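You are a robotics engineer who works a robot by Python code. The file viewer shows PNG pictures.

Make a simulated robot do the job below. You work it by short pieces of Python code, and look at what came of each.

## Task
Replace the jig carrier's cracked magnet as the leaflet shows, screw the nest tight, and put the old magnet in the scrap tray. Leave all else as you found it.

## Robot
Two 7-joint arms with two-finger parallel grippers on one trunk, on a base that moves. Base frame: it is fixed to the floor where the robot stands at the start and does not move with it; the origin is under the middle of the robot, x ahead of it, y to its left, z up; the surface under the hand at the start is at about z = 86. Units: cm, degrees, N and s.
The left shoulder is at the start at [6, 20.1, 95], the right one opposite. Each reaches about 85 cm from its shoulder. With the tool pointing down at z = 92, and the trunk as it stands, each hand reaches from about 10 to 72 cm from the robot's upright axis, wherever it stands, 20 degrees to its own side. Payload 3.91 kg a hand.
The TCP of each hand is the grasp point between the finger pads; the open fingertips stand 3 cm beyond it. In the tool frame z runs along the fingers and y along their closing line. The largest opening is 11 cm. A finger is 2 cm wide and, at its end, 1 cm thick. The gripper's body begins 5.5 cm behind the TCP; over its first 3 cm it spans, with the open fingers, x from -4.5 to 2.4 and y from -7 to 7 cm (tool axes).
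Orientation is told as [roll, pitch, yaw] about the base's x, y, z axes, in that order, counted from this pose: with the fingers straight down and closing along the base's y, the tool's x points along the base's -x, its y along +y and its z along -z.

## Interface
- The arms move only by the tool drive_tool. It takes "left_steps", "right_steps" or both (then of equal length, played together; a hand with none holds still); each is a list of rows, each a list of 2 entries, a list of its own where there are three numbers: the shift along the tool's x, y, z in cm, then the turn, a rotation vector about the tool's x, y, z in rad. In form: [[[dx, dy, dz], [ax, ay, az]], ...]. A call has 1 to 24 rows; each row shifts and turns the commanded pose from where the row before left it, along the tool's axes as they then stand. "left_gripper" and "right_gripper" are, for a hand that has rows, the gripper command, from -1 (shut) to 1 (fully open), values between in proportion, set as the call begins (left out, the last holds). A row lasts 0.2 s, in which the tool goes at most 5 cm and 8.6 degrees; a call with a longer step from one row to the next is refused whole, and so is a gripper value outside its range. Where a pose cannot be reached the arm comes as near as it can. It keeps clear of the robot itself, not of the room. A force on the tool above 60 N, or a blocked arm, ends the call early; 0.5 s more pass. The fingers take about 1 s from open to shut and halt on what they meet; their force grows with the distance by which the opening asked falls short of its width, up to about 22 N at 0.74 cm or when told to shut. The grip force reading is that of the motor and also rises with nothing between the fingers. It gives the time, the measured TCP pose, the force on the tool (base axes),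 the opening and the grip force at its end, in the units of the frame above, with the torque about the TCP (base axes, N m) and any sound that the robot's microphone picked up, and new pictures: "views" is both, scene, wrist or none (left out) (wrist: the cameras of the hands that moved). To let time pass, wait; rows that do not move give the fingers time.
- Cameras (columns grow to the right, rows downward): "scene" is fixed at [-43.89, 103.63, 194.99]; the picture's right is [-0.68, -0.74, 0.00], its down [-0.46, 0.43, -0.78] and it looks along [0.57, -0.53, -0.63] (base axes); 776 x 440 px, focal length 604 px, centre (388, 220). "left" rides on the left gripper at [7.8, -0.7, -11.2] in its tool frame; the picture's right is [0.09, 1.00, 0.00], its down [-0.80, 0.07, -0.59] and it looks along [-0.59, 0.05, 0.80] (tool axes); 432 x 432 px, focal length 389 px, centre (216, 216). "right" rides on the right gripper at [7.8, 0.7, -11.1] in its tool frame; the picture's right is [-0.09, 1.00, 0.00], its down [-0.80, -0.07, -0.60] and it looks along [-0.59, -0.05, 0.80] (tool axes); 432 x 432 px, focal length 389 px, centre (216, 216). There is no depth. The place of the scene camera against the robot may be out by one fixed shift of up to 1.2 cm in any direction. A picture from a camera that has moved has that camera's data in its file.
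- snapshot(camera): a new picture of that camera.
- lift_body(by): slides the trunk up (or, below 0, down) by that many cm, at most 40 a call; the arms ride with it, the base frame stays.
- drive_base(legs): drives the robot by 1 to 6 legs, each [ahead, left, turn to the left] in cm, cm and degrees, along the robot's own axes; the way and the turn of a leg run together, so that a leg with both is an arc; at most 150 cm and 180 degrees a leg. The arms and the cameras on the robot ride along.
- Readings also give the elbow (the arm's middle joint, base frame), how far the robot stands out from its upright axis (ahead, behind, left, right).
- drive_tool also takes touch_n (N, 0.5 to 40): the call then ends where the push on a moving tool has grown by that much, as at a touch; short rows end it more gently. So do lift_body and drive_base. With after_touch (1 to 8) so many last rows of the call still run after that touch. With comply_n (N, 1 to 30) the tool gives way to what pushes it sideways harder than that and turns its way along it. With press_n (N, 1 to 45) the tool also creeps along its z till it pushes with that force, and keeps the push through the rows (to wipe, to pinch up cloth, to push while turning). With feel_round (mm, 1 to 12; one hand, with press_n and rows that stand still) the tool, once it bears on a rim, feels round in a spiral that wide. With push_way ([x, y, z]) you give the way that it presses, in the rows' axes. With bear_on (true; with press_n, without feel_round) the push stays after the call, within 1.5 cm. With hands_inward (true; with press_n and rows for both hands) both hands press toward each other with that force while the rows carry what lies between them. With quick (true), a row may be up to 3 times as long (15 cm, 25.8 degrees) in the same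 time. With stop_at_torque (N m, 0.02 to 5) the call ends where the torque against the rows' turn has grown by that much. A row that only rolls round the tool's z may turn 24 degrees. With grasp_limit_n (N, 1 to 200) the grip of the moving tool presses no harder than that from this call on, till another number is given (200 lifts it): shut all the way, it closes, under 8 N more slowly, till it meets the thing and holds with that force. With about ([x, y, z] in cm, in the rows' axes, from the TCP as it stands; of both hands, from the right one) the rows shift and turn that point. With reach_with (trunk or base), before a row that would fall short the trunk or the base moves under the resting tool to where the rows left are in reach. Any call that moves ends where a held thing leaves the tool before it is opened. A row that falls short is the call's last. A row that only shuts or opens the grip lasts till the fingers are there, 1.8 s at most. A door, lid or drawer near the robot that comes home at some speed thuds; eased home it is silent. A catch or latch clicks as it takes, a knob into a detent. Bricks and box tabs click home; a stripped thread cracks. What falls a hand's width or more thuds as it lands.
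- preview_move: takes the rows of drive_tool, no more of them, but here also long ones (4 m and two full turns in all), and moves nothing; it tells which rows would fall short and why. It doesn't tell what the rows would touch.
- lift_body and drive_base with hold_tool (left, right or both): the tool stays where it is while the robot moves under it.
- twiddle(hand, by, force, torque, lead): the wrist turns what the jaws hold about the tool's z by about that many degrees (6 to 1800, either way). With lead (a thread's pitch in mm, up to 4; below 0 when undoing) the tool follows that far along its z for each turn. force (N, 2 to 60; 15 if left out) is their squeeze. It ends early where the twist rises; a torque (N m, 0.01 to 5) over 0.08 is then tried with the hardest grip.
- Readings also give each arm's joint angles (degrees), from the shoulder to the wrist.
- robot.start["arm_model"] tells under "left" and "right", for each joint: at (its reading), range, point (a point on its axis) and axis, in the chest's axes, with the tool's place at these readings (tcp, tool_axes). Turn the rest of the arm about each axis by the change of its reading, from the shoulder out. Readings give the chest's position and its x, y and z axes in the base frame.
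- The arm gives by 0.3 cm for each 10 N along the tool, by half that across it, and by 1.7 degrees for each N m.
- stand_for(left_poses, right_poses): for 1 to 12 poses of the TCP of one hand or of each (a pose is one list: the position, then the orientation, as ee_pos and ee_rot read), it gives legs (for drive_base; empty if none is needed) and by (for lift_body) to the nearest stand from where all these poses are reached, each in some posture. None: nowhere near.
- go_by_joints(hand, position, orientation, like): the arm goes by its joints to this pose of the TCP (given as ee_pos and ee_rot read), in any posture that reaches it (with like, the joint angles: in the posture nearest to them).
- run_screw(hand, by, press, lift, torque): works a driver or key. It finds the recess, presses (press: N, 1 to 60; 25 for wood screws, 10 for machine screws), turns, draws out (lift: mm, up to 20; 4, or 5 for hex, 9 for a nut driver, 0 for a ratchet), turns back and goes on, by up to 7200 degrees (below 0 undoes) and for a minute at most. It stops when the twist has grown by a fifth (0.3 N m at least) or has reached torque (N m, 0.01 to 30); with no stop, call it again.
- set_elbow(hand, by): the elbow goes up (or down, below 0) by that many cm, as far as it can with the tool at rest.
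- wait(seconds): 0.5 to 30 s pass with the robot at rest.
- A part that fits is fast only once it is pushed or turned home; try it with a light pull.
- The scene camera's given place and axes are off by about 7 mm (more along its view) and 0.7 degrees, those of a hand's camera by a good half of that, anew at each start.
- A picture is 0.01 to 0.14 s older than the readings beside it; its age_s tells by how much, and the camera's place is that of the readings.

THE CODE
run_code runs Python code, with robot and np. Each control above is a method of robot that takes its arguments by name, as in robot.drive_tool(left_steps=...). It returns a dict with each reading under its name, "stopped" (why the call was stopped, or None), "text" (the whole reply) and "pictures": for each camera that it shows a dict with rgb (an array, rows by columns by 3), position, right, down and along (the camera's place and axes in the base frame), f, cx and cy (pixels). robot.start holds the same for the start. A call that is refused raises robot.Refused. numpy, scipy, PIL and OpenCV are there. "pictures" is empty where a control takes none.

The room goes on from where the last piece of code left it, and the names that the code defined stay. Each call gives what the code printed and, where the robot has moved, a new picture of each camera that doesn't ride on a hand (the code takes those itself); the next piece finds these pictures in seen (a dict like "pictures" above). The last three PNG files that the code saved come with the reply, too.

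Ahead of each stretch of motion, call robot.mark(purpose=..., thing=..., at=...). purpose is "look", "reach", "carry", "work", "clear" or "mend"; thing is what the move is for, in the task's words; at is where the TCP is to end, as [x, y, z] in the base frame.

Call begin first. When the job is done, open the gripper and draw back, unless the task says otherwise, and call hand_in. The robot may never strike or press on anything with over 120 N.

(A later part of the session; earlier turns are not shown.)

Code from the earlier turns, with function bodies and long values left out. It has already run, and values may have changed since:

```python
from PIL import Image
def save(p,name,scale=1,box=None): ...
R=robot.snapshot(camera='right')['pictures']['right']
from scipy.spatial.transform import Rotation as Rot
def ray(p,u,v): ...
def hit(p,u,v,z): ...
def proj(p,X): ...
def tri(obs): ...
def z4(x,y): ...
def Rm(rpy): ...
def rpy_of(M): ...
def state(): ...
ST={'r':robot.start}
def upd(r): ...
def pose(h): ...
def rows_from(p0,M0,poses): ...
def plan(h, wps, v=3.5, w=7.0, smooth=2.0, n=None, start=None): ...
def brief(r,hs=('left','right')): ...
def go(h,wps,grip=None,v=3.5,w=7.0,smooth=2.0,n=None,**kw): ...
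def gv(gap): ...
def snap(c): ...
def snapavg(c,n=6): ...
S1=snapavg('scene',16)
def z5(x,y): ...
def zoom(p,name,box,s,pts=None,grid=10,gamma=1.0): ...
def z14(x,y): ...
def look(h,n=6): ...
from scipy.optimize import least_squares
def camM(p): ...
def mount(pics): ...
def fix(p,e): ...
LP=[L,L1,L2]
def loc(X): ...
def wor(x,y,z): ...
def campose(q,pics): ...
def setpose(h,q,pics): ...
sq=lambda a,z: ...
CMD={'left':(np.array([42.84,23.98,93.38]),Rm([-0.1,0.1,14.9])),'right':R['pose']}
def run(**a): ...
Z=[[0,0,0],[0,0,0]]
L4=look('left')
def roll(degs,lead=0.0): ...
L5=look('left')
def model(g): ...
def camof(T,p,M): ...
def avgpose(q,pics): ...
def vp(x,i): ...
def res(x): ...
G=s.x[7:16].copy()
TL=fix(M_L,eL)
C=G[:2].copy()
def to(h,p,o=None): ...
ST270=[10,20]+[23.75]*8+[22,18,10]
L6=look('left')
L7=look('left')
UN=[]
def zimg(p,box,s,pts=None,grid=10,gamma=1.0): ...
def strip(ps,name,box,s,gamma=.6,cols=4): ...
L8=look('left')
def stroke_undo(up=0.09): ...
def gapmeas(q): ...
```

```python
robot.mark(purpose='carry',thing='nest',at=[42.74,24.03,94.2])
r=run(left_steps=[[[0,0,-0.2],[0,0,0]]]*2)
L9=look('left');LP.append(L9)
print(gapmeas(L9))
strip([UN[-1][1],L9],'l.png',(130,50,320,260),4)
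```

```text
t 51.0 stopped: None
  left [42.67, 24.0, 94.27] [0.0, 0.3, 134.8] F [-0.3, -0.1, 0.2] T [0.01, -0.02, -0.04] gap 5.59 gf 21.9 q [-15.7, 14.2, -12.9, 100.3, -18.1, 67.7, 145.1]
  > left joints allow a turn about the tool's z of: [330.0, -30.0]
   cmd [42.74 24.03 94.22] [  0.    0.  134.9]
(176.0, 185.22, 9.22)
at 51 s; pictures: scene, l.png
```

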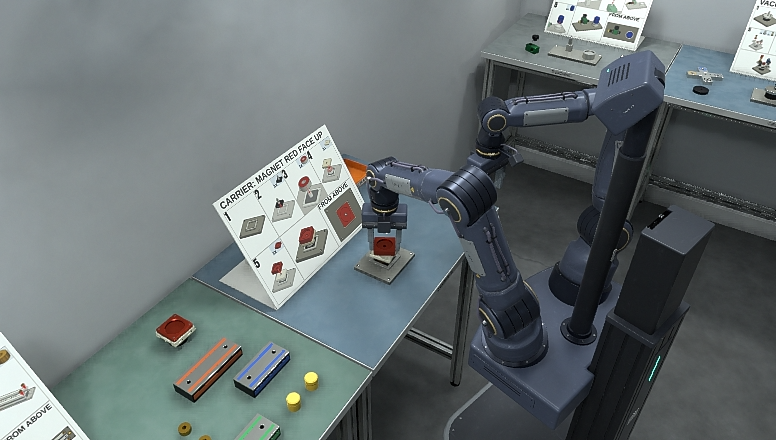

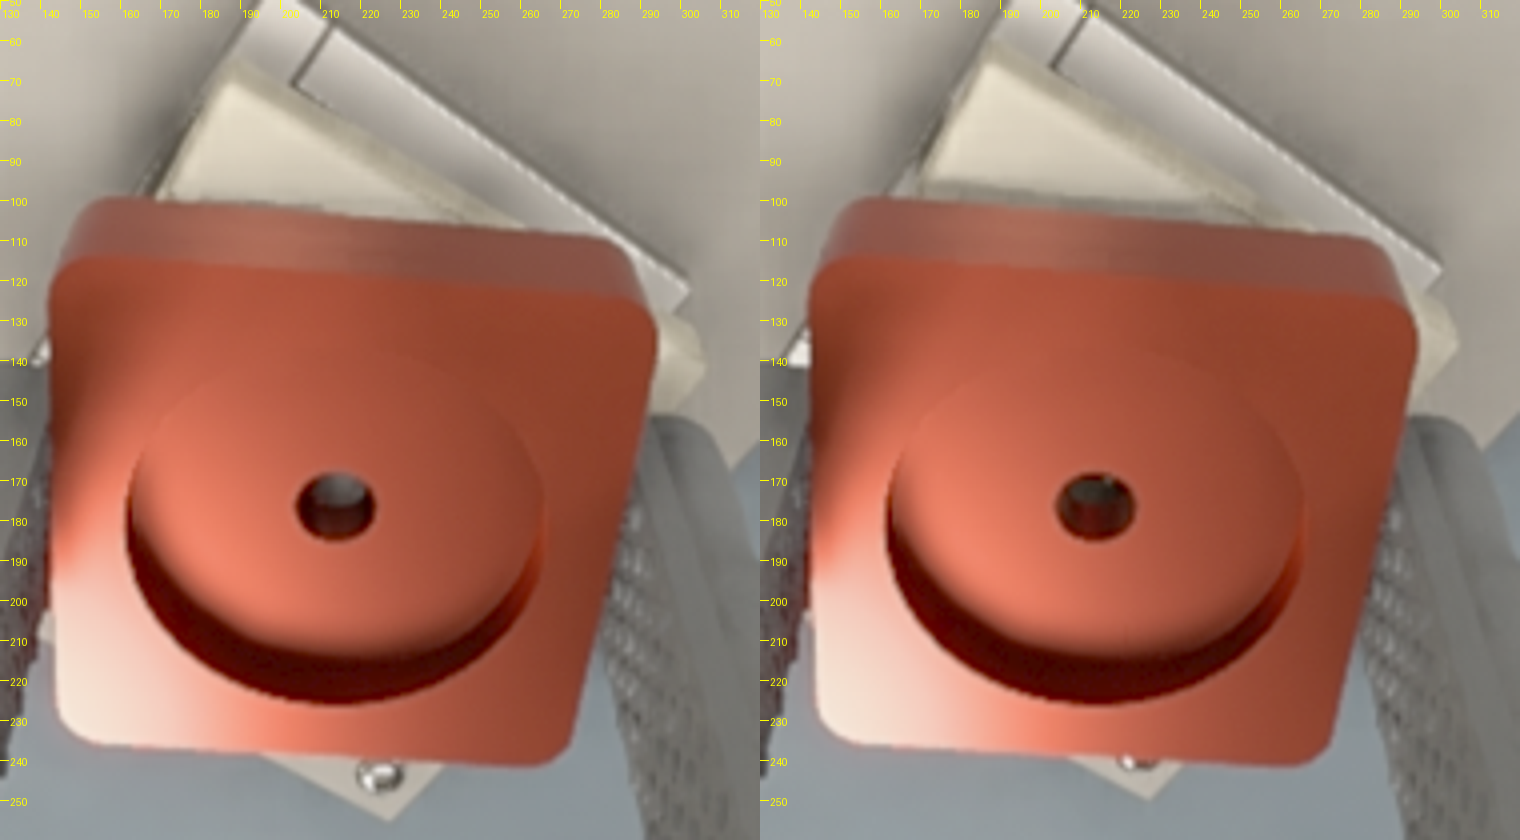

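```python
def mv(h,wps,grip=None,v=3.5,w=7.0,smooth=2.0,n=None,pre=[],**kw):
    rows=pre+plan(h,wps,v,w,smooth,n,start=CMD[h])
    for i in range(0,len(rows),24):
        a={h+'_steps':rows[i:i+24],**kw}
        if grip is not None and i==0: a[h+'_gripper']=grip
        r=run(**a)
        if r['stopped']: break
    return r
NP=wor(-4,14,0)[:2];print(NP)
robot.mark(purpose='carry',thing='nest',at=[*NP.round(1).tolist(),89.3])
r=mv('left',[([42.74,24.03,97.5],None),([*NP,96],None),([*NP,90.1],None)],v=2.5,smooth=1.8)
r=run(left_steps=[[[0,0,0.2],[0,0,0]]]*6,touch_n=2.5)
L10=look('left');LP.append(L10);S3=snapavg('scene')
save(L10,'l.png',2);zoom(S3,'s.png',(300,130,520,320),5)
```

```text
[35.21 36.48]
t 53.7 stopped: None
  left [35.23, 36.56, 90.12] [0.1, 0.3, 134.8] F [0.6, -0.3, -1.4] T [0.0, 0.03, 0.02] gap 5.59 gf 22.0 q [-2.9, 4.6, -23.1, 110.9, -19.6, 59.1, 124.0]
  > left joints allow a turn about the tool's z of: [300.0, -50.0]
   cmd [35.21 36.48 90.1 ] [  0.    0.  134.9]
t 55.7 stopped: stopped in row 6 (left hand): the force on the tool changed by as much as was asked; the commanded pose now lies on the row's line, as far along as the tool got
  left [35.39, 36.56, 88.93] [0.1, 0.2, 134.8] F [0.1, 0.0, -0.2] T [-0.01, 0.03, 0.0] gap 5.59 gf 22.2 q [-2.3, 5.8, -23.5, 111.8, -19.4, 56.8, 123.6]
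  > left joints allow a turn about the tool's z of: [300.0, -50.0]
  > stopped in row 6 (left hand): the force on the tool changed by as much as was asked; the commanded pose now lies on the row's line, as far along as the tool got
   cmd [35.39 36.56 88.93] [  0.1   0.2 134.8]
at 56 s; pictures: scene, l.png, s.png
```

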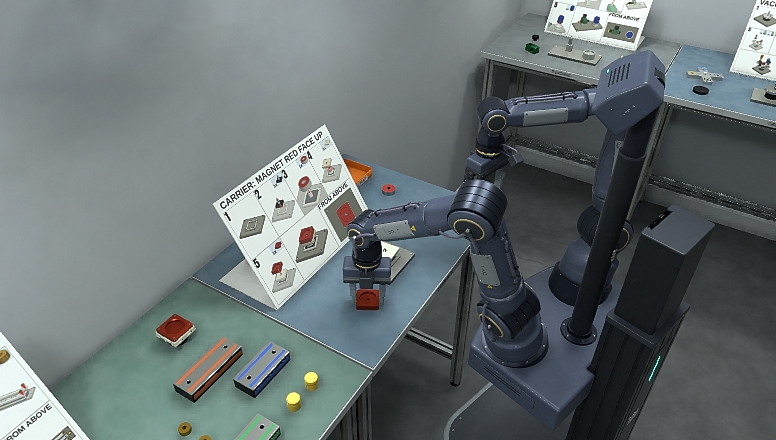

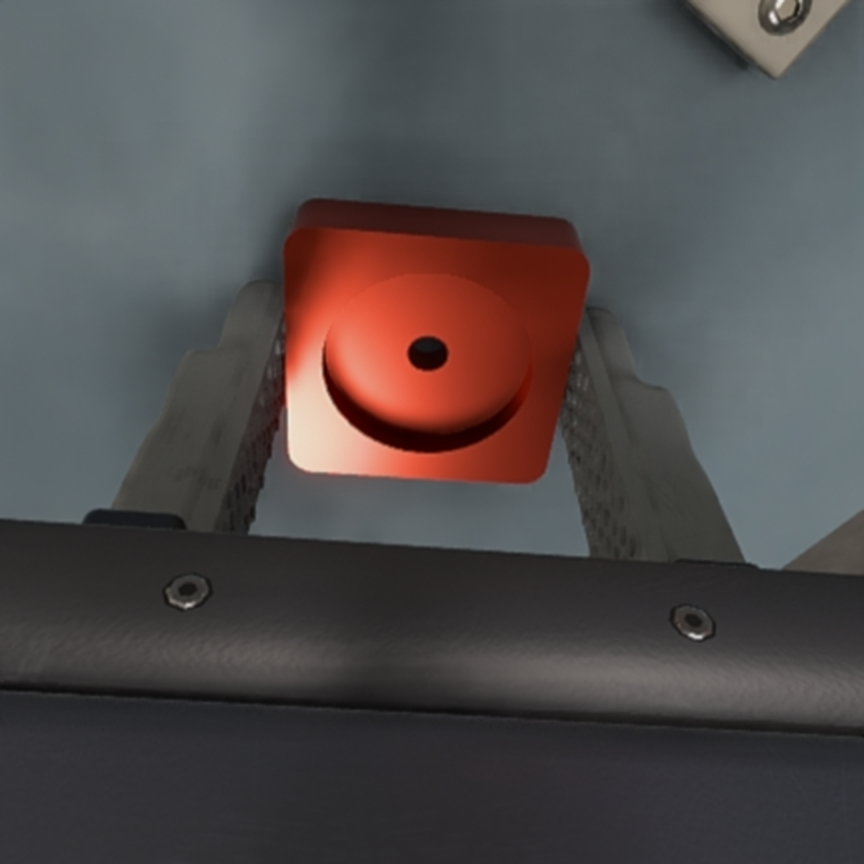

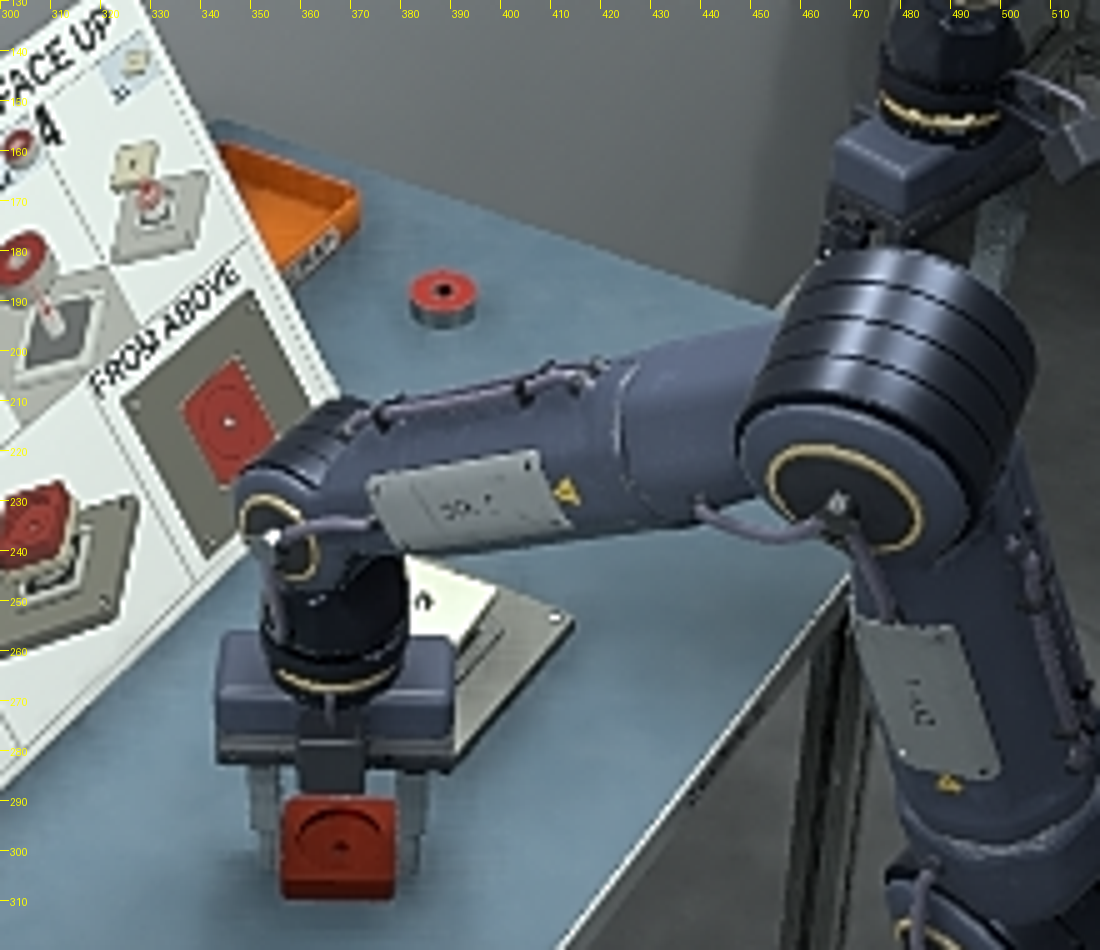

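```python
NESTPOSE=avgpose(L10,LP);print(NESTPOSE[0],rpy_of(NESTPOSE[1]))
CMD['left']=(np.array([35.27,36.53,88.95]),Rm([0.05,0.15,134.85]))
# cream plate's yaw from the last view of it
c9=camof(TL,*avgpose(L9,LP))
a,b=hit(c9,188.5,64.5,90.25),hit(c9,304.5,135.5,90.25);print(a,b,np.linalg.norm(a-b),np.degrees(np.arctan2(*(b-a)[[1,0]]))%90)
cy=90+np.degrees(np.arctan2(*(b-a)[[1,0]]))%90
robot.mark(purpose='clear',thing='nest',at=[35.3,36.5,95.5])
r=run(left_steps=[Z],left_gripper=gv(7.6))
robot.mark(purpose='reach',thing='cream plate of the carrier',at=[42.7,24.0,92.2])
r=mv('left',[([35.27,36.53,96],None),([*C,96],[0,0,cy]),([*C,95],[0,0,cy])],v=3,smooth=1.8)
L11=look('left');LP.append(L11);S4=snapavg('scene')
zoom(L11,'l.png',(60,30,380,270),4,gamma=.9)
```

```text
[35.34 36.59 88.98] [  0.1    0.25 134.78]
[46.28 22.19 90.25] [40.92 20.37 90.25] 5.658667526067602 18.75237781253651
t 56.2 stopped: None
  left [35.43, 36.54, 88.94] [0.2, 0.2, 134.8] F [-0.2, 0.0, 0.0] T [0.01, 0.03, -0.02] gap 7.57 gf 0.0 q [-2.3, 5.9, -23.5, 111.7, -19.3, 56.9, 123.6]
  > left joints allow a turn about the tool's z of: [300.0, -50.0]
   cmd [35.27 36.53 88.95] [  0.05   0.15 134.85]
t 58.4 stopped: None
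  left [42.8, 23.85, 94.93] [-0.1, -0.1, 108.9] F [-0.2, 0.0, 0.3] T [-0.01, -0.03, 0.0] gap 7.57 gf 0.0 q [-14.7, 13.9, -10.7, 99.3, -18.8, 69.5, 120.1]
  > left joints allow a turn about the tool's z of: [300.0, -50.0]
   cmd [42.71 24.   95.  ] [  0.     0.   108.75]
at 58 s; pictures: scene, l.png
```

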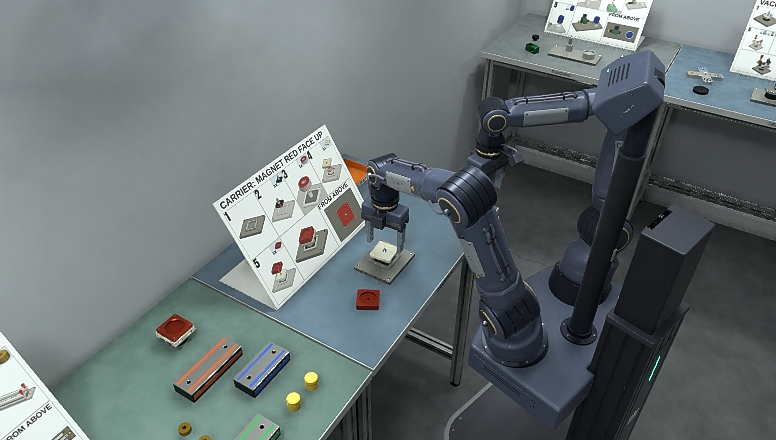

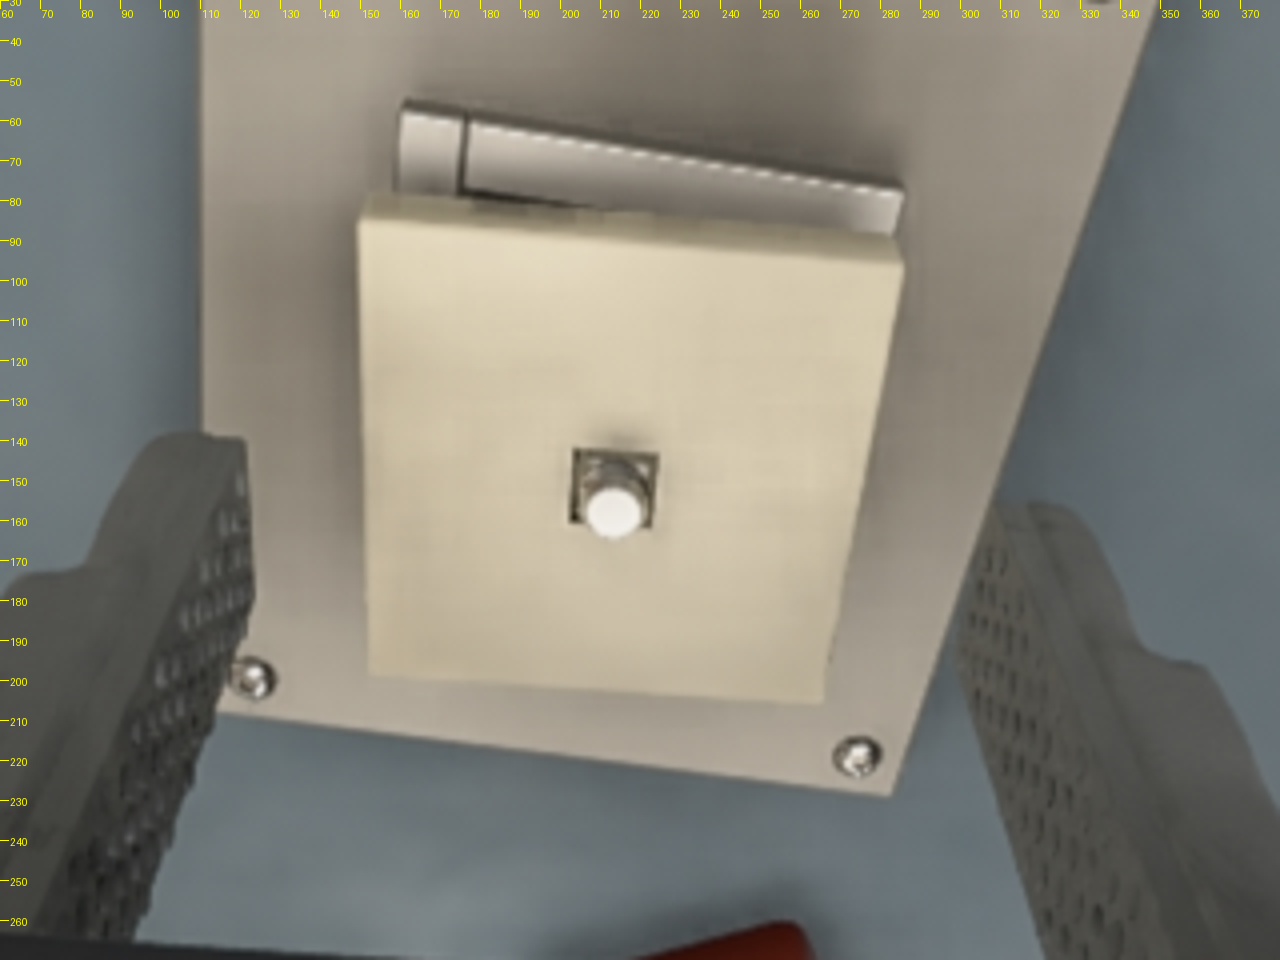

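```python
print([hit(TL,*q,95-90.25) for q in [(149.3,84.8),(286,96.2),(265.7,205.7),(152.3,198.3)]],hit(TL,213.3,158,95-90.86))
r=mv('left',[([*C,92.2],None)],v=1.5)
L12=look('left');LP.append(L12)
r=run(left_steps=[Z],left_gripper=-1)
L13=look('left');LP.append(L13)
strip([L12,L13],'l.png',(120,70,310,270),4,gamma=.9)
# scene camera correction from known points
P=model(G)
sobs=[(P['nR'],z14(882,354)),(P['nL'],z14(568,717)),(P['fL'],z14(146,521)),(P['stud'],z14(517,288))]
for X,uv in sobs: print(proj(S1,X)-uv)
zoom(S4,'s.png',(300,130,520,320),5)
```

```text
[array([ 2.68, -2.93,  4.75]), array([2.72, 2.79, 4.75]), array([-2.92,  2.87,  4.75]), array([-2.99, -2.85,  4.75])] [-0.14 -0.03  4.14]
t 59.5 stopped: None
  left [42.58, 23.87, 92.14] [-0.1, -0.1, 109.0] F [-0.3, -0.3, 1.1] T [-0.01, -0.01, 0.0] gap 7.57 gf 0.0 q [-13.7, 15.7, -11.4, 102.4, -19.1, 64.3, 120.3]
  > left joints allow a turn about the tool's z of: [300.0, -60.0]
   cmd [42.71 24.   92.2 ] [  0.     0.   108.75]
t 60.9 stopped: None
  left [42.67, 23.88, 92.27] [0.1, -0.1, 109.1] F [-0.2, 0.4, -0.5] T [-0.04, -0.02, -0.01] gap 5.77 gf 22.0 q [-13.6, 15.8, -11.3, 102.1, -18.9, 64.6, 120.2]
  > left joints allow a turn about the tool's z of: [300.0, -60.0]
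   cmd [42.71 24.   92.2 ] [  0.     0.   108.75]
[ 2.56 -3.09]
[ 2.42 -3.74]
[ 2.18 -3.17]
[ 2.44 -3.46]
at 61 s; pictures: scene, l.png, s.png
```

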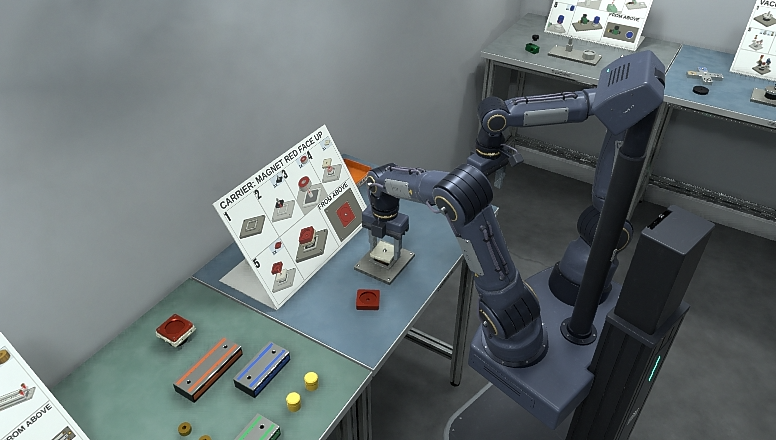

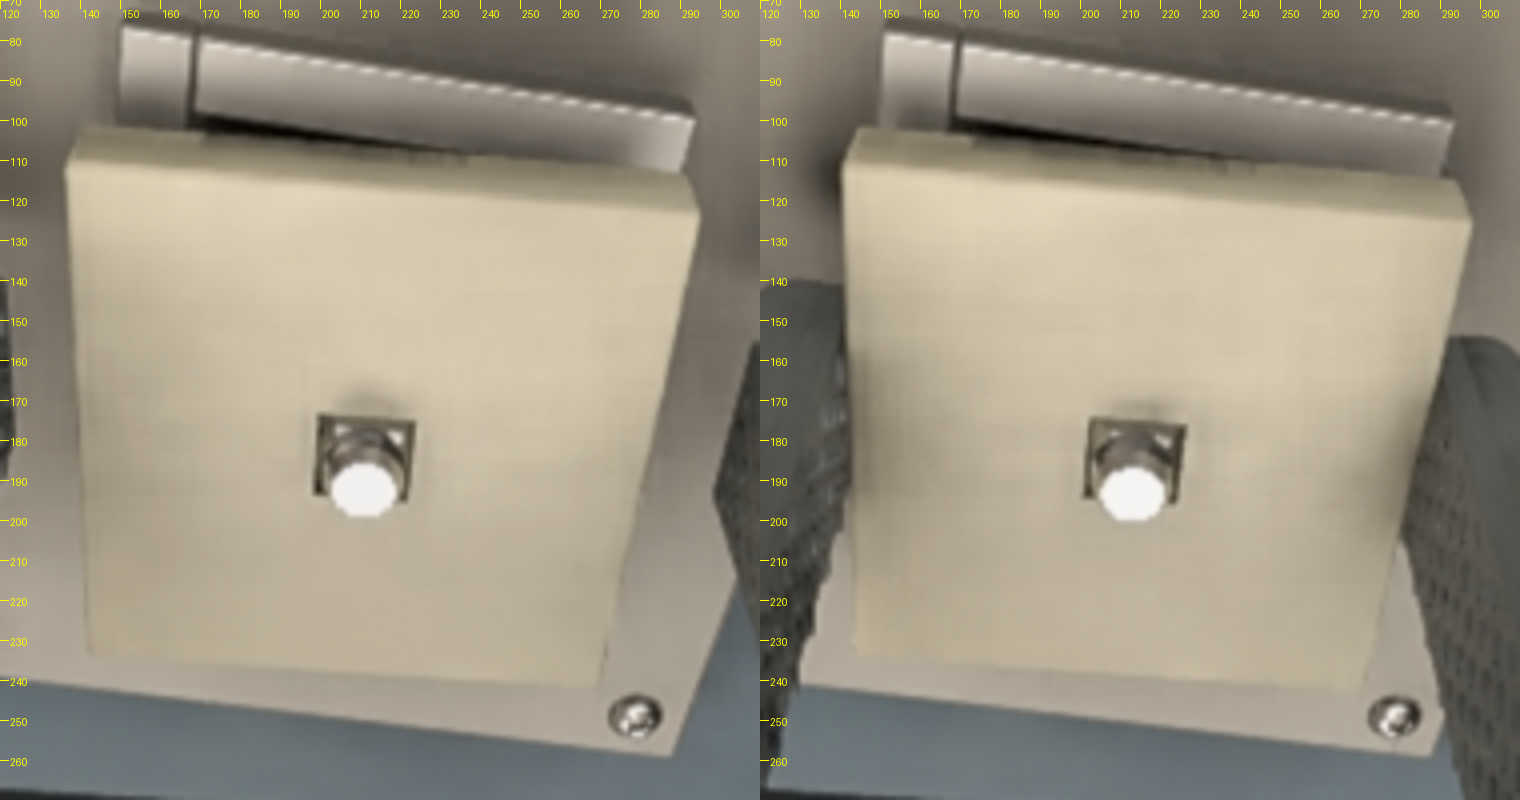

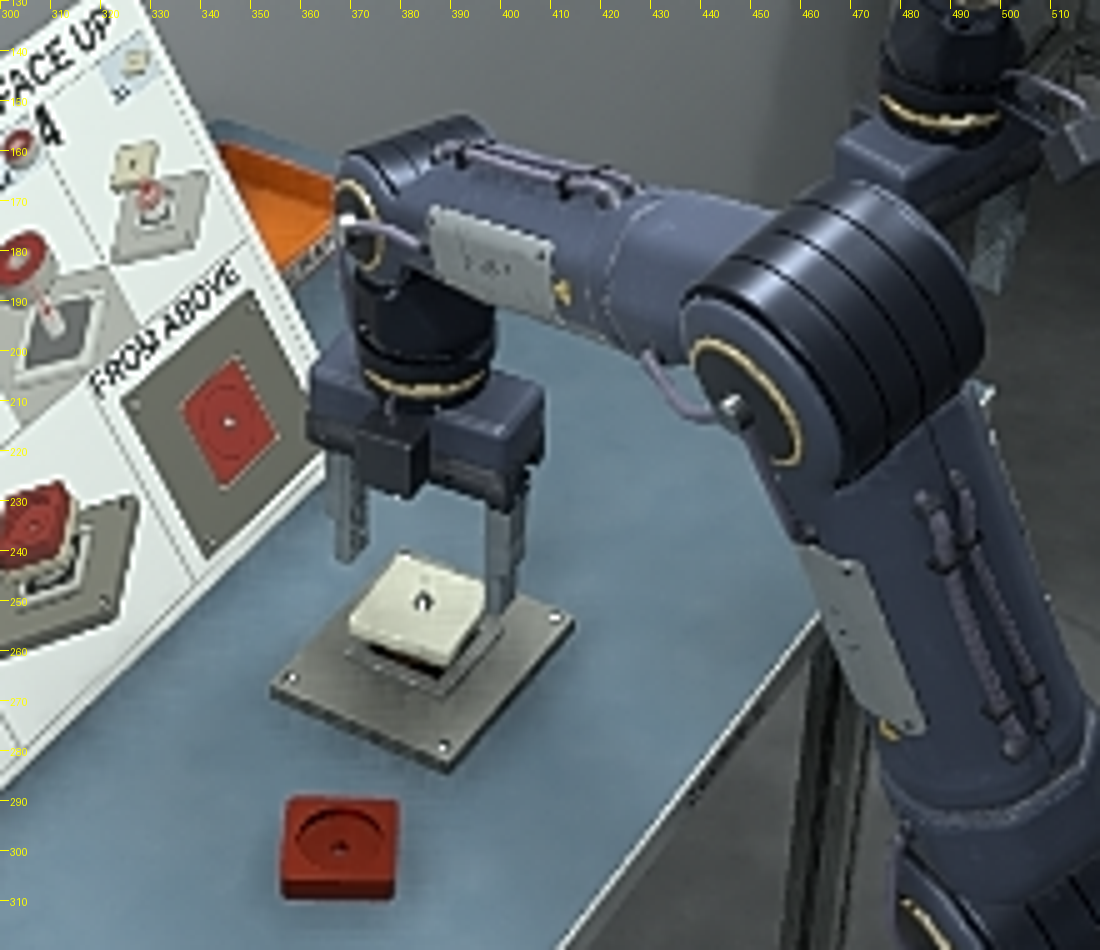

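```python
def SC(p): 
    q=dict(p);q['cx']=p['cx']-2.4;q['cy']=p['cy']+3.37;return q
Sc=SC(S3)
print('spare',hit(Sc,388.6,187.8,87.3),'tray corner',hit(Sc,371,168.5,88.8),hit(Sc,371.5,174.5,85.9),hit(Sc,345,158.5,88.8),hit(Sc,357,183,88.8))
print('leaf',hit(Sc,372.8,217.6,85.9),hit(Sc,277,309.8,85.9),[hit(Sc,324.6,124,z) for z in (108,110,112)])
robot.mark(purpose='carry',thing='cream plate of the carrier',at=[36,48,97])
r=mv('left',[([*C,93],None),([*C,94.5],None)],v=1.0)
L14=look('left');LP.append(L14)
print('dF',r['left_force'])
if r['left_force'][2]>-1.8 and not r['stopped']:
    r=mv('left',[([*C,97.5],None),([36,48,97],[0,0,105.07])],v=3.5)
S5=snapavg('scene',10)
zoom(S5,'s.png',(350,225,420,290),14)
zoom(L14,'l.png',(60,30,380,270),3,gamma=.9)
```

```text
spare [65.4   1.61 87.3 ] tray corner [75.18  0.05 88.8 ] [75.79 -0.63 85.9 ] [85.11  2.39 88.8 ] [72.2   8.38 88.8 ]
leaf [59.13 13.67 85.9 ] [48.09 54.74 85.9 ] [array([ 79.61,  13.47, 108.  ]), array([ 76.77,  15.54, 110.  ]), array([ 73.93,  17.61, 112.  ])]
t 62.2 stopped: None
  left [42.87, 23.99, 94.5] [0.1, -0.1, 109.1] F [0.6, 0.3, -0.2] T [0.02, 0.01, 0.01] gap 5.77 gf 22.4 q [-14.5, 14.3, -11.0, 99.6, -18.6, 68.8, 120.0]
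  > left joints allow a turn about the tool's z of: [300.0, -50.0]
   cmd [42.71 24.   94.5 ] [  0.     0.   108.75]
dF [0.6, 0.3, -0.2]
t 65.0 stopped: None
  left [35.88, 47.86, 97.07] [-0.2, 0.0, 105.2] F [0.6, 0.4, -0.2] T [0.02, -0.02, 0.04] gap 5.77 gf 21.6 q [8.6, 6.9, -25.6, 88.9, -14.0, 73.6, 74.0]
  > left joints allow a turn about the tool's z of: [250.0, -100.0]
   cmd [36. 48. 97.] [  0.     0.   105.07]
at 65 s; pictures: scene, s.png, l.png
```

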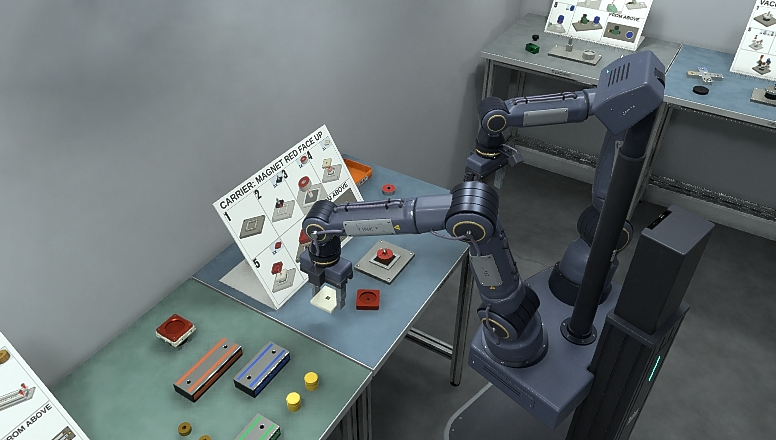

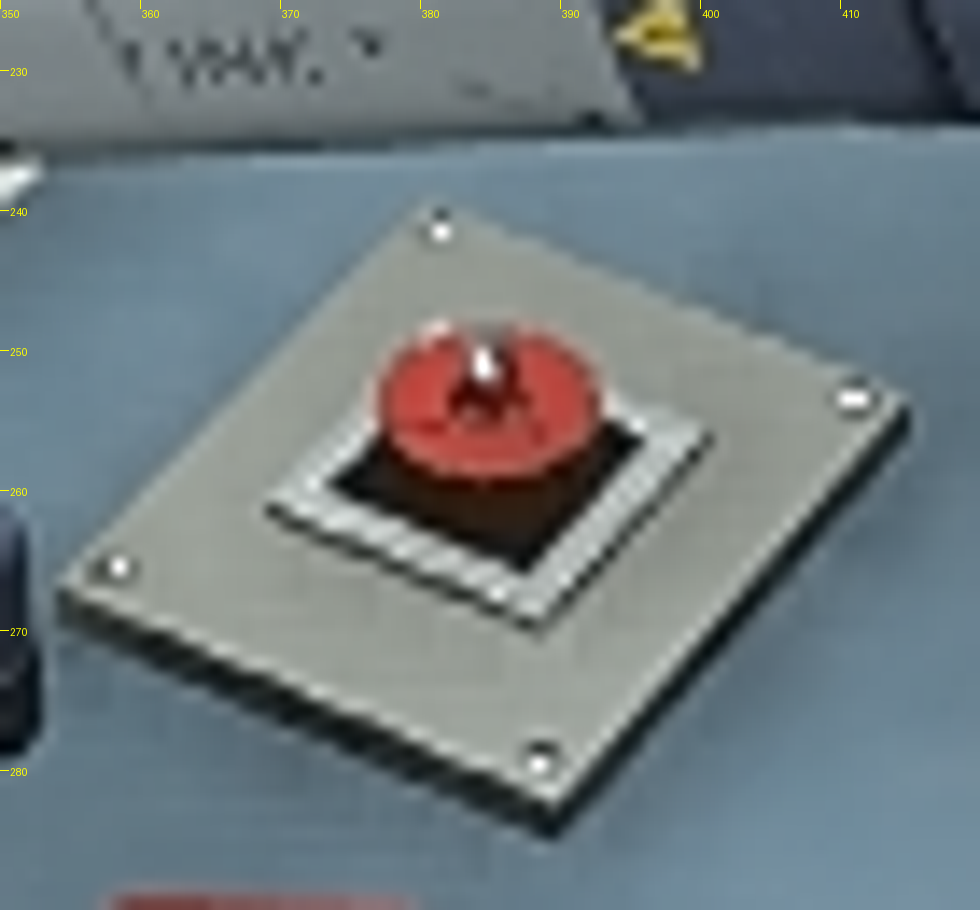

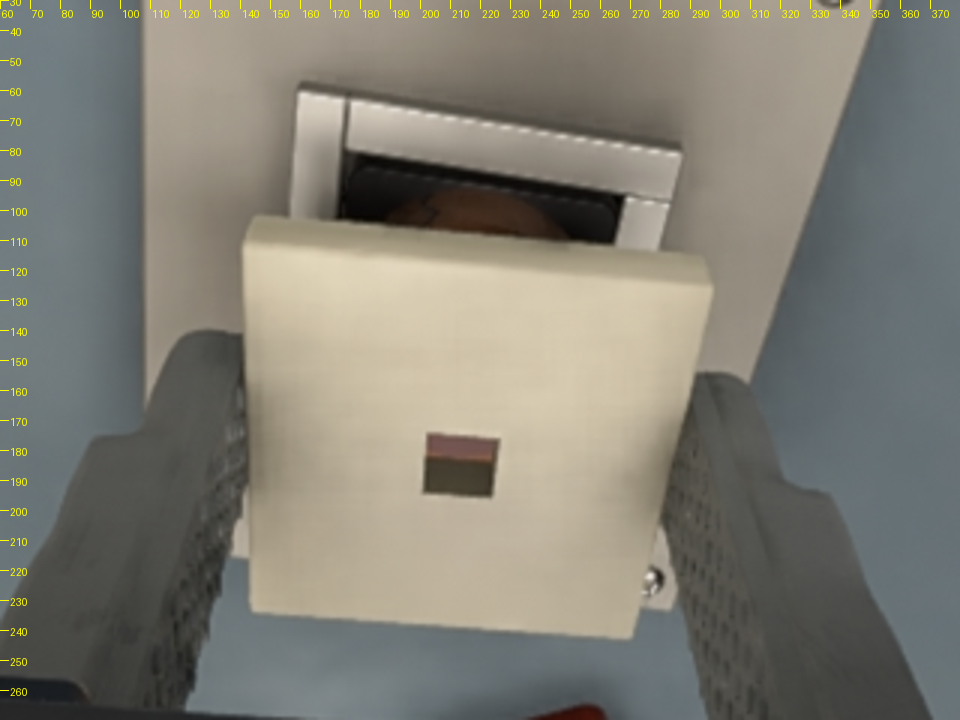

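```python
RP=[R]
CMD['right']=(np.array([30.83,0.47,105.53]),Rm([-0.1,0,0]))
wps=[([*C,100],[0,0,15]),([*C,95.5],None)]
print(robot.preview_move(right_steps=plan('right',wps,start=CMD['right']))['text'])
robot.mark(purpose='reach',thing='cracked magnet',at=[42.7,24.0,91.2])
r=mv('right',wps,grip=gv(6.2))
R1=look('right');RP.append(R1)
zoom(R1,'r.png',(50,0,380,250),4,gamma=.7)
a=zimg(R,(50,135,120,215),10,gamma=.6);b=zimg(R,(335,115,405,195),10,gamma=.6)
c=Image.new('RGB',(1400,800));c.paste(a,(0,0));c.paste(b,(700,0));c.save('f.png')
print({k:proj(R1,v) for k,v in model(G).items()})
```

```text
every row is in reach
t 68.1 stopped: None
  right [42.73, 24.04, 95.58] [0.1, -0.1, 14.9] F [0.6, -1.9, 0.4] T [-0.02, 0.04, 0.02] gap 6.22 gf 0.0 q [-54.0, 66.0, -2.6, 40.6, -9.7, 89.3, 39.1]
  > right joints allow a turn about the tool's z of: [140.0, -220.0]
   cmd [42.71 24.   95.5 ] [ 0.  0. 15.]
{'stud': array([212.62, 145.05]), 'nR': array([82.83, 27.33]), 'nL': array([328.04,   2.73]), 'fL': array([315.22, 179.33]), 'fR': array([127.67, 193.8 ]), 'wR': array([144.51,  62.41]), 'wL': array([270.49,  50.48]), 'wfL': array([271.16, 162.92]), 'wfR': array([165.45, 171.35])}
at 68 s; pictures: scene, r.png, f.png
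```

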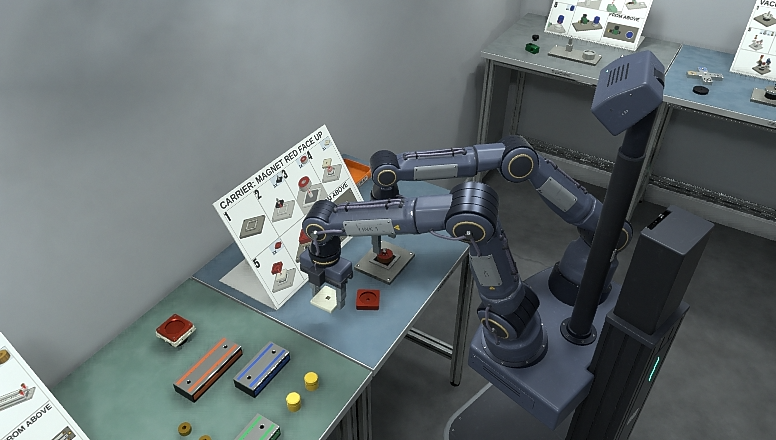

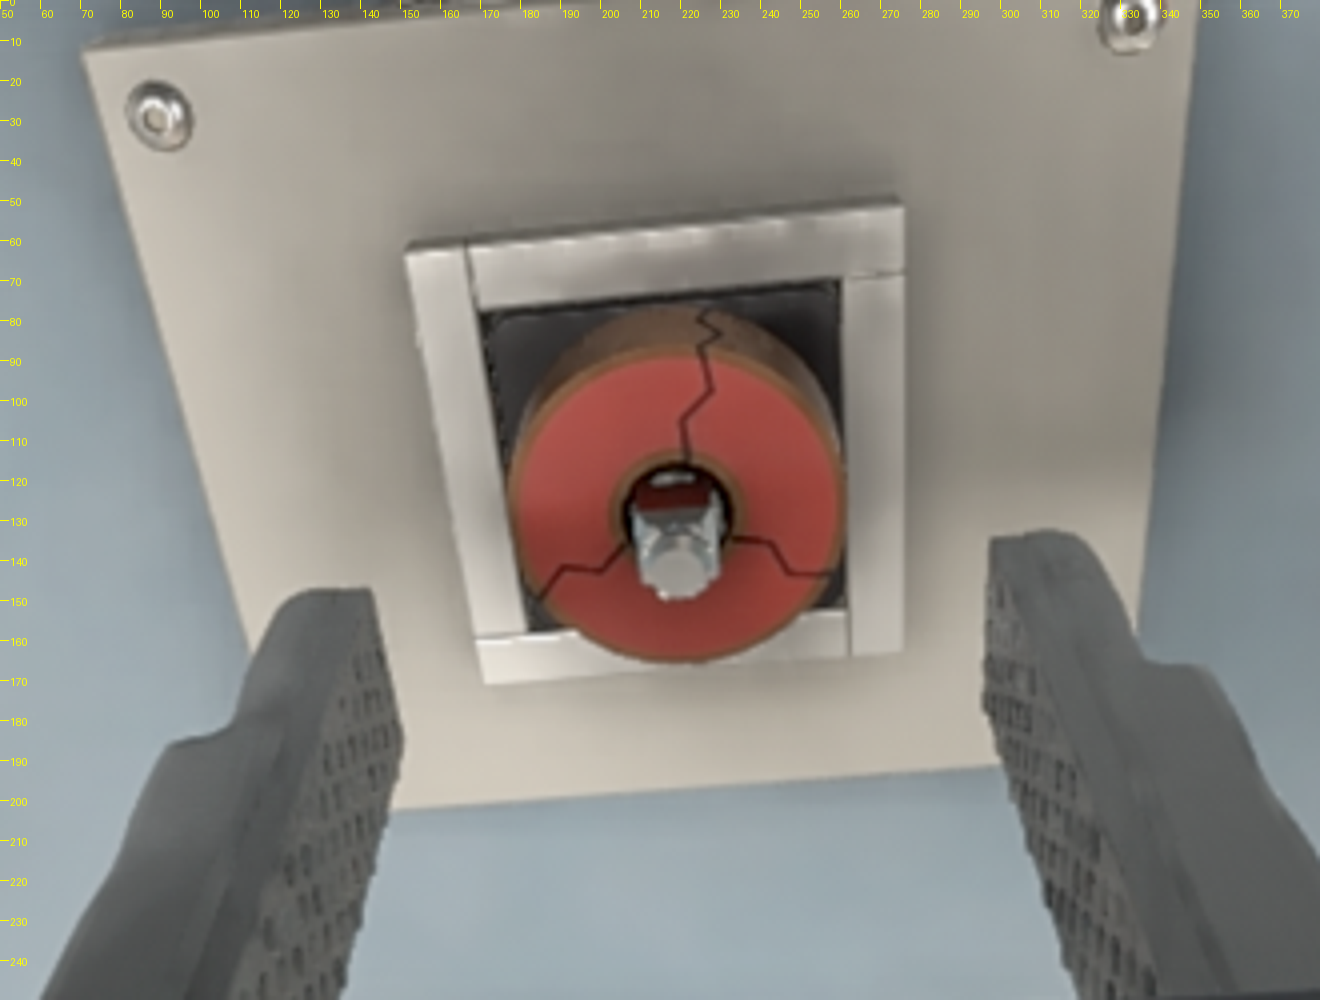

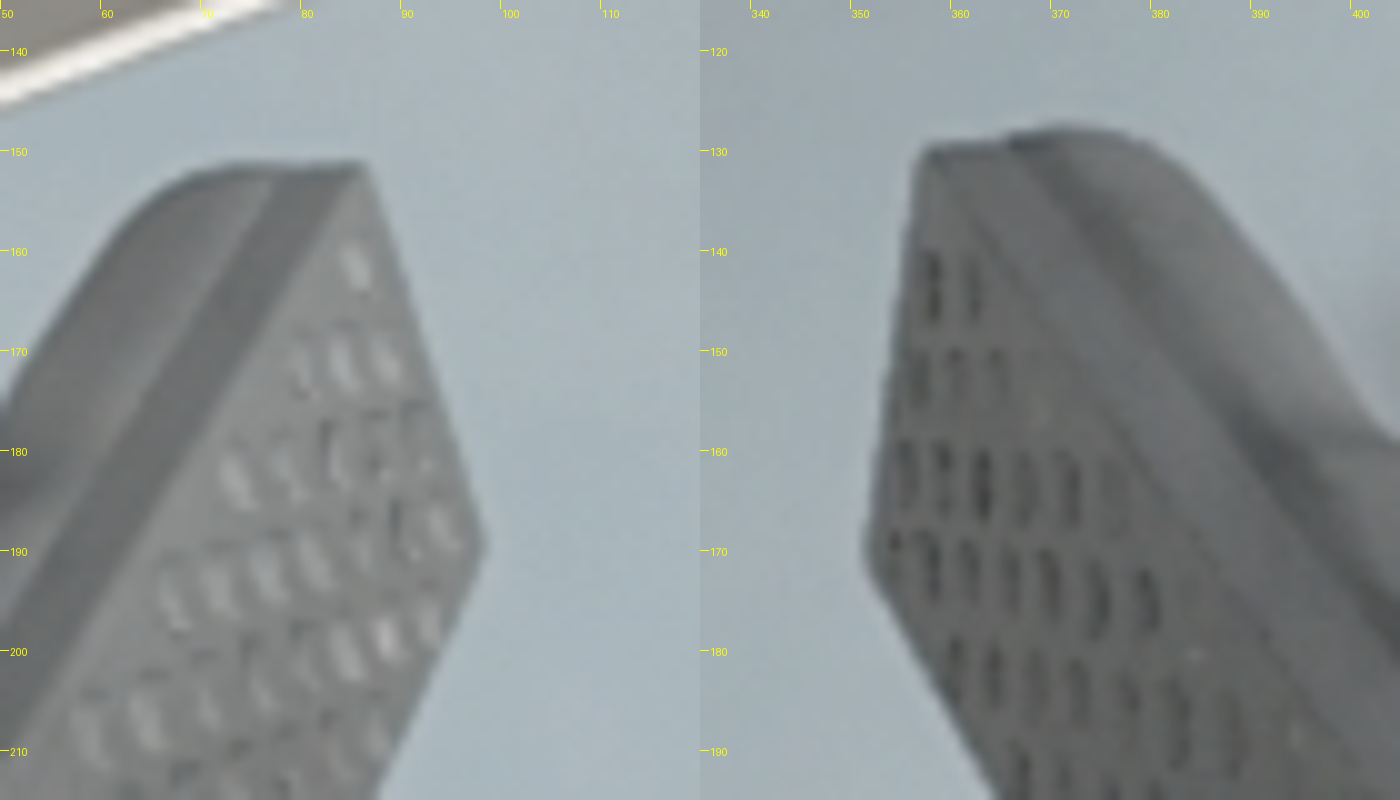

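```python
fingR=[(1,-5.5,86.8,151),(-1,-5.5,98.9,190),(1,5.5,356.8,129.6),(-1,5.5,351.3,171),(1,-3.1,142.7,147),(-1,-3.1,151,186),(1,3.1,297.5,134.2),(-1,3.1,295.3,175.5)]
obsR=[(R1,'nR',89.8,28.8),(R1,'nL',332.5,4.3),(R1,'wR',151.2,63.2),(R1,'wL',276,51.5),(R1,'wfL',275.6,162.6),(R1,'wfR',171.2,171),(R,'nR',424.5,151.5)]
M_R=mount(RP);vR=[R,R1];APR=[avgpose(q,RP) for q in vR];P=model(G)
def dp(ap,d): return ap[0]+d[:3],Rot.from_rotvec(np.radians(d[3:])).as_matrix()@ap[1]
def resR(x):
    e=x[:6];T=fix(M_R,e);r=[]
    cams={id(q):camof(T,*dp(APR[i],x[6+6*i:12+6*i])) for i,q in enumerate(vR)}
    for p,n,u,v in obsR: r+=list((proj(cams[id(p)],P[n])-[u,v])/0.5)
    for sx,y,u,v in fingR: r+=list((proj(T,[sx*.95,y,3])-[u,v])/0.7)
    r+=list(e[:3]/0.3)+list(e[3:]/0.3)
    for i in range(len(vR)): r+=list(x[6+6*i:9+6*i]/0.1)+list(x[9+6*i:12+6*i]/0.15)
    return np.array(r)
sR=least_squares(resR,np.zeros(6+6*len(vR)));print(sR.x,sR.fun)
eR=sR.x[:6];TR=fix(M_R,eR);p1=dp(APR[1],sR.x[12:18]);print(p1[0],rpy_of(p1[1]))
c1=camof(TR,*p1)
for z in (89.2,89.4,89.6): print(z,[loc(hit(c1,*q,z))[:2] for q in [(176.8,128),(261.5,125),(218,86.5),(220.5,165.5),(205.5,128),(233,127),(219,115.5)]])
for z in (87.4,87.6,87.8): print(z,loc(hit(c1,218,75.7,z)))
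print('stud',loc(hit(c1,219.5,142.5,90.86)))
print('inner wall',[loc(hit(c1,*q,87.59))[:2] for q in [(169.5,77.5),(260,69.5),(261.5,151.8),(181.5,157.8)]])
zoom(R1,'r.png',(190,100,250,160),14,gamma=.7)
```

```text
[-0.27  0.14 -0.17  0.04  0.04 -0.05 -0.03  0.04  0.    0.03  0.02  0.04
 -0.11 -0.02  0.01  0.03  0.02 -0.06] [ 0.79 -0.26  0.5  -0.21 -0.24  0.17 -0.5  -0.24  0.06  0.13 -0.77  0.31
  0.15 -0.12 -0.96  0.5  -0.73  0.22  0.52 -0.17  0.22  0.08  1.37 -0.42
  1.72  0.13 -1.59  0.26 -0.69 -0.24 -0.91  0.45 -0.56  0.14  0.14 -0.18
 -0.34  0.38  0.02  0.19  0.16  0.24 -1.07 -0.16  0.15  0.2   0.12 -0.38]
[42.59 24.05 95.63] [ 0.09 -0.12 14.88]
89.2 [array([-0.28, -2.03]), array([-0.05,  2.11]), array([-2.12,  0.16]), array([ 2.  , -0.07]), array([-0.15, -0.63]), array([-0.08,  0.72]), array([-0.73,  0.08])]
89.4 [array([-0.36, -2.  ]), array([-0.14,  2.09]), array([-2.18,  0.16]), array([ 1.89, -0.07]), array([-0.24, -0.62]), array([-0.17,  0.71]), array([-0.81,  0.09])]
89.6 [array([-0.45, -1.97]), array([-0.23,  2.07]), array([-2.25,  0.16]), array([ 1.78, -0.06]), array([-0.32, -0.61]), array([-0.25,  0.71]), array([-0.89,  0.09])]
87.4 [-2.06  0.16 87.4 ]
87.6 [-2.12  0.17 87.6 ]
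87.8 [-2.18  0.17 87.8 ]
stud [-0.11  0.04 90.86]
inner wall [array([-2.25, -2.22]), array([-2.23,  2.24]), array([2.24, 2.22]), array([ 2.2 , -2.27])]
at 68 s; pictures: r.png
```

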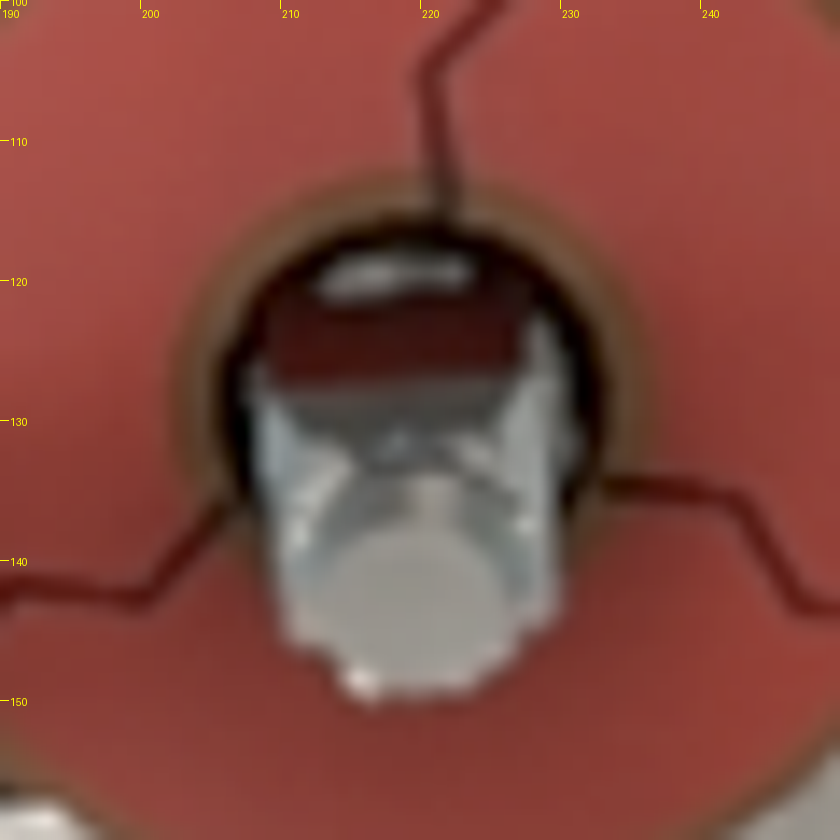

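```python
r=mv('right',[([*C,91.0],None)],v=1.8)
R2=look('right');RP.append(R2)
r=run(right_steps=[Z],right_gripper=-1)
R3=look('right');RP.append(R3)
robot.mark(purpose='carry',thing='cracked magnet',at=[77.5,6.5,92])
r=run(right_steps=[[[0,0,-0.2],[0,0,0]]]*2)
R4=look('right');RP.append(R4)
strip([R2,R3,R4],'r.png',(130,70,310,250),3,gamma=.7)
```

```text
t 69.4 stopped: None
  right [42.73, 24.0, 90.97] [0.1, -0.1, 14.9] F [0.7, -0.2, 0.5] T [-0.03, 0.01, 0.0] gap 6.22 gf 0.1 q [-53.3, 66.4, -2.8, 47.9, -9.9, 81.6, 39.7]
  > right joints allow a turn about the tool's z of: [150.0, -230.0]
   cmd [42.71 24.   91.  ] [ 0.  0. 15.]
t 70.6 stopped: None
  right [42.74, 23.99, 90.98] [0.0, 0.1, 14.9] F [-0.5, 0.5, -0.4] T [0.03, -0.03, 0.01] gap 4.16 gf 22.0 q [-53.2, 66.6, -2.8, 47.5, -9.8, 82.0, 39.6]
  > right joints allow a turn about the tool's z of: [150.0, -230.0]
   cmd [42.71 24.   91.  ] [ 0.  0. 15.]
t 71.3 stopped: None
  right [42.73, 23.97, 91.37] [0.0, 0.2, 14.9] F [-1.0, -0.1, -0.9] T [-0.03, 0.0, -0.01] gap 4.16 gf 21.2 q [-53.3, 66.5, -2.8, 47.1, -9.8, 82.5, 39.5]
  > right joints allow a turn about the tool's z of: [150.0, -230.0]
   cmd [42.71 24.   91.4 ] [ 0.  0. 15.]
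at 71 s; pictures: scene, r.png
```

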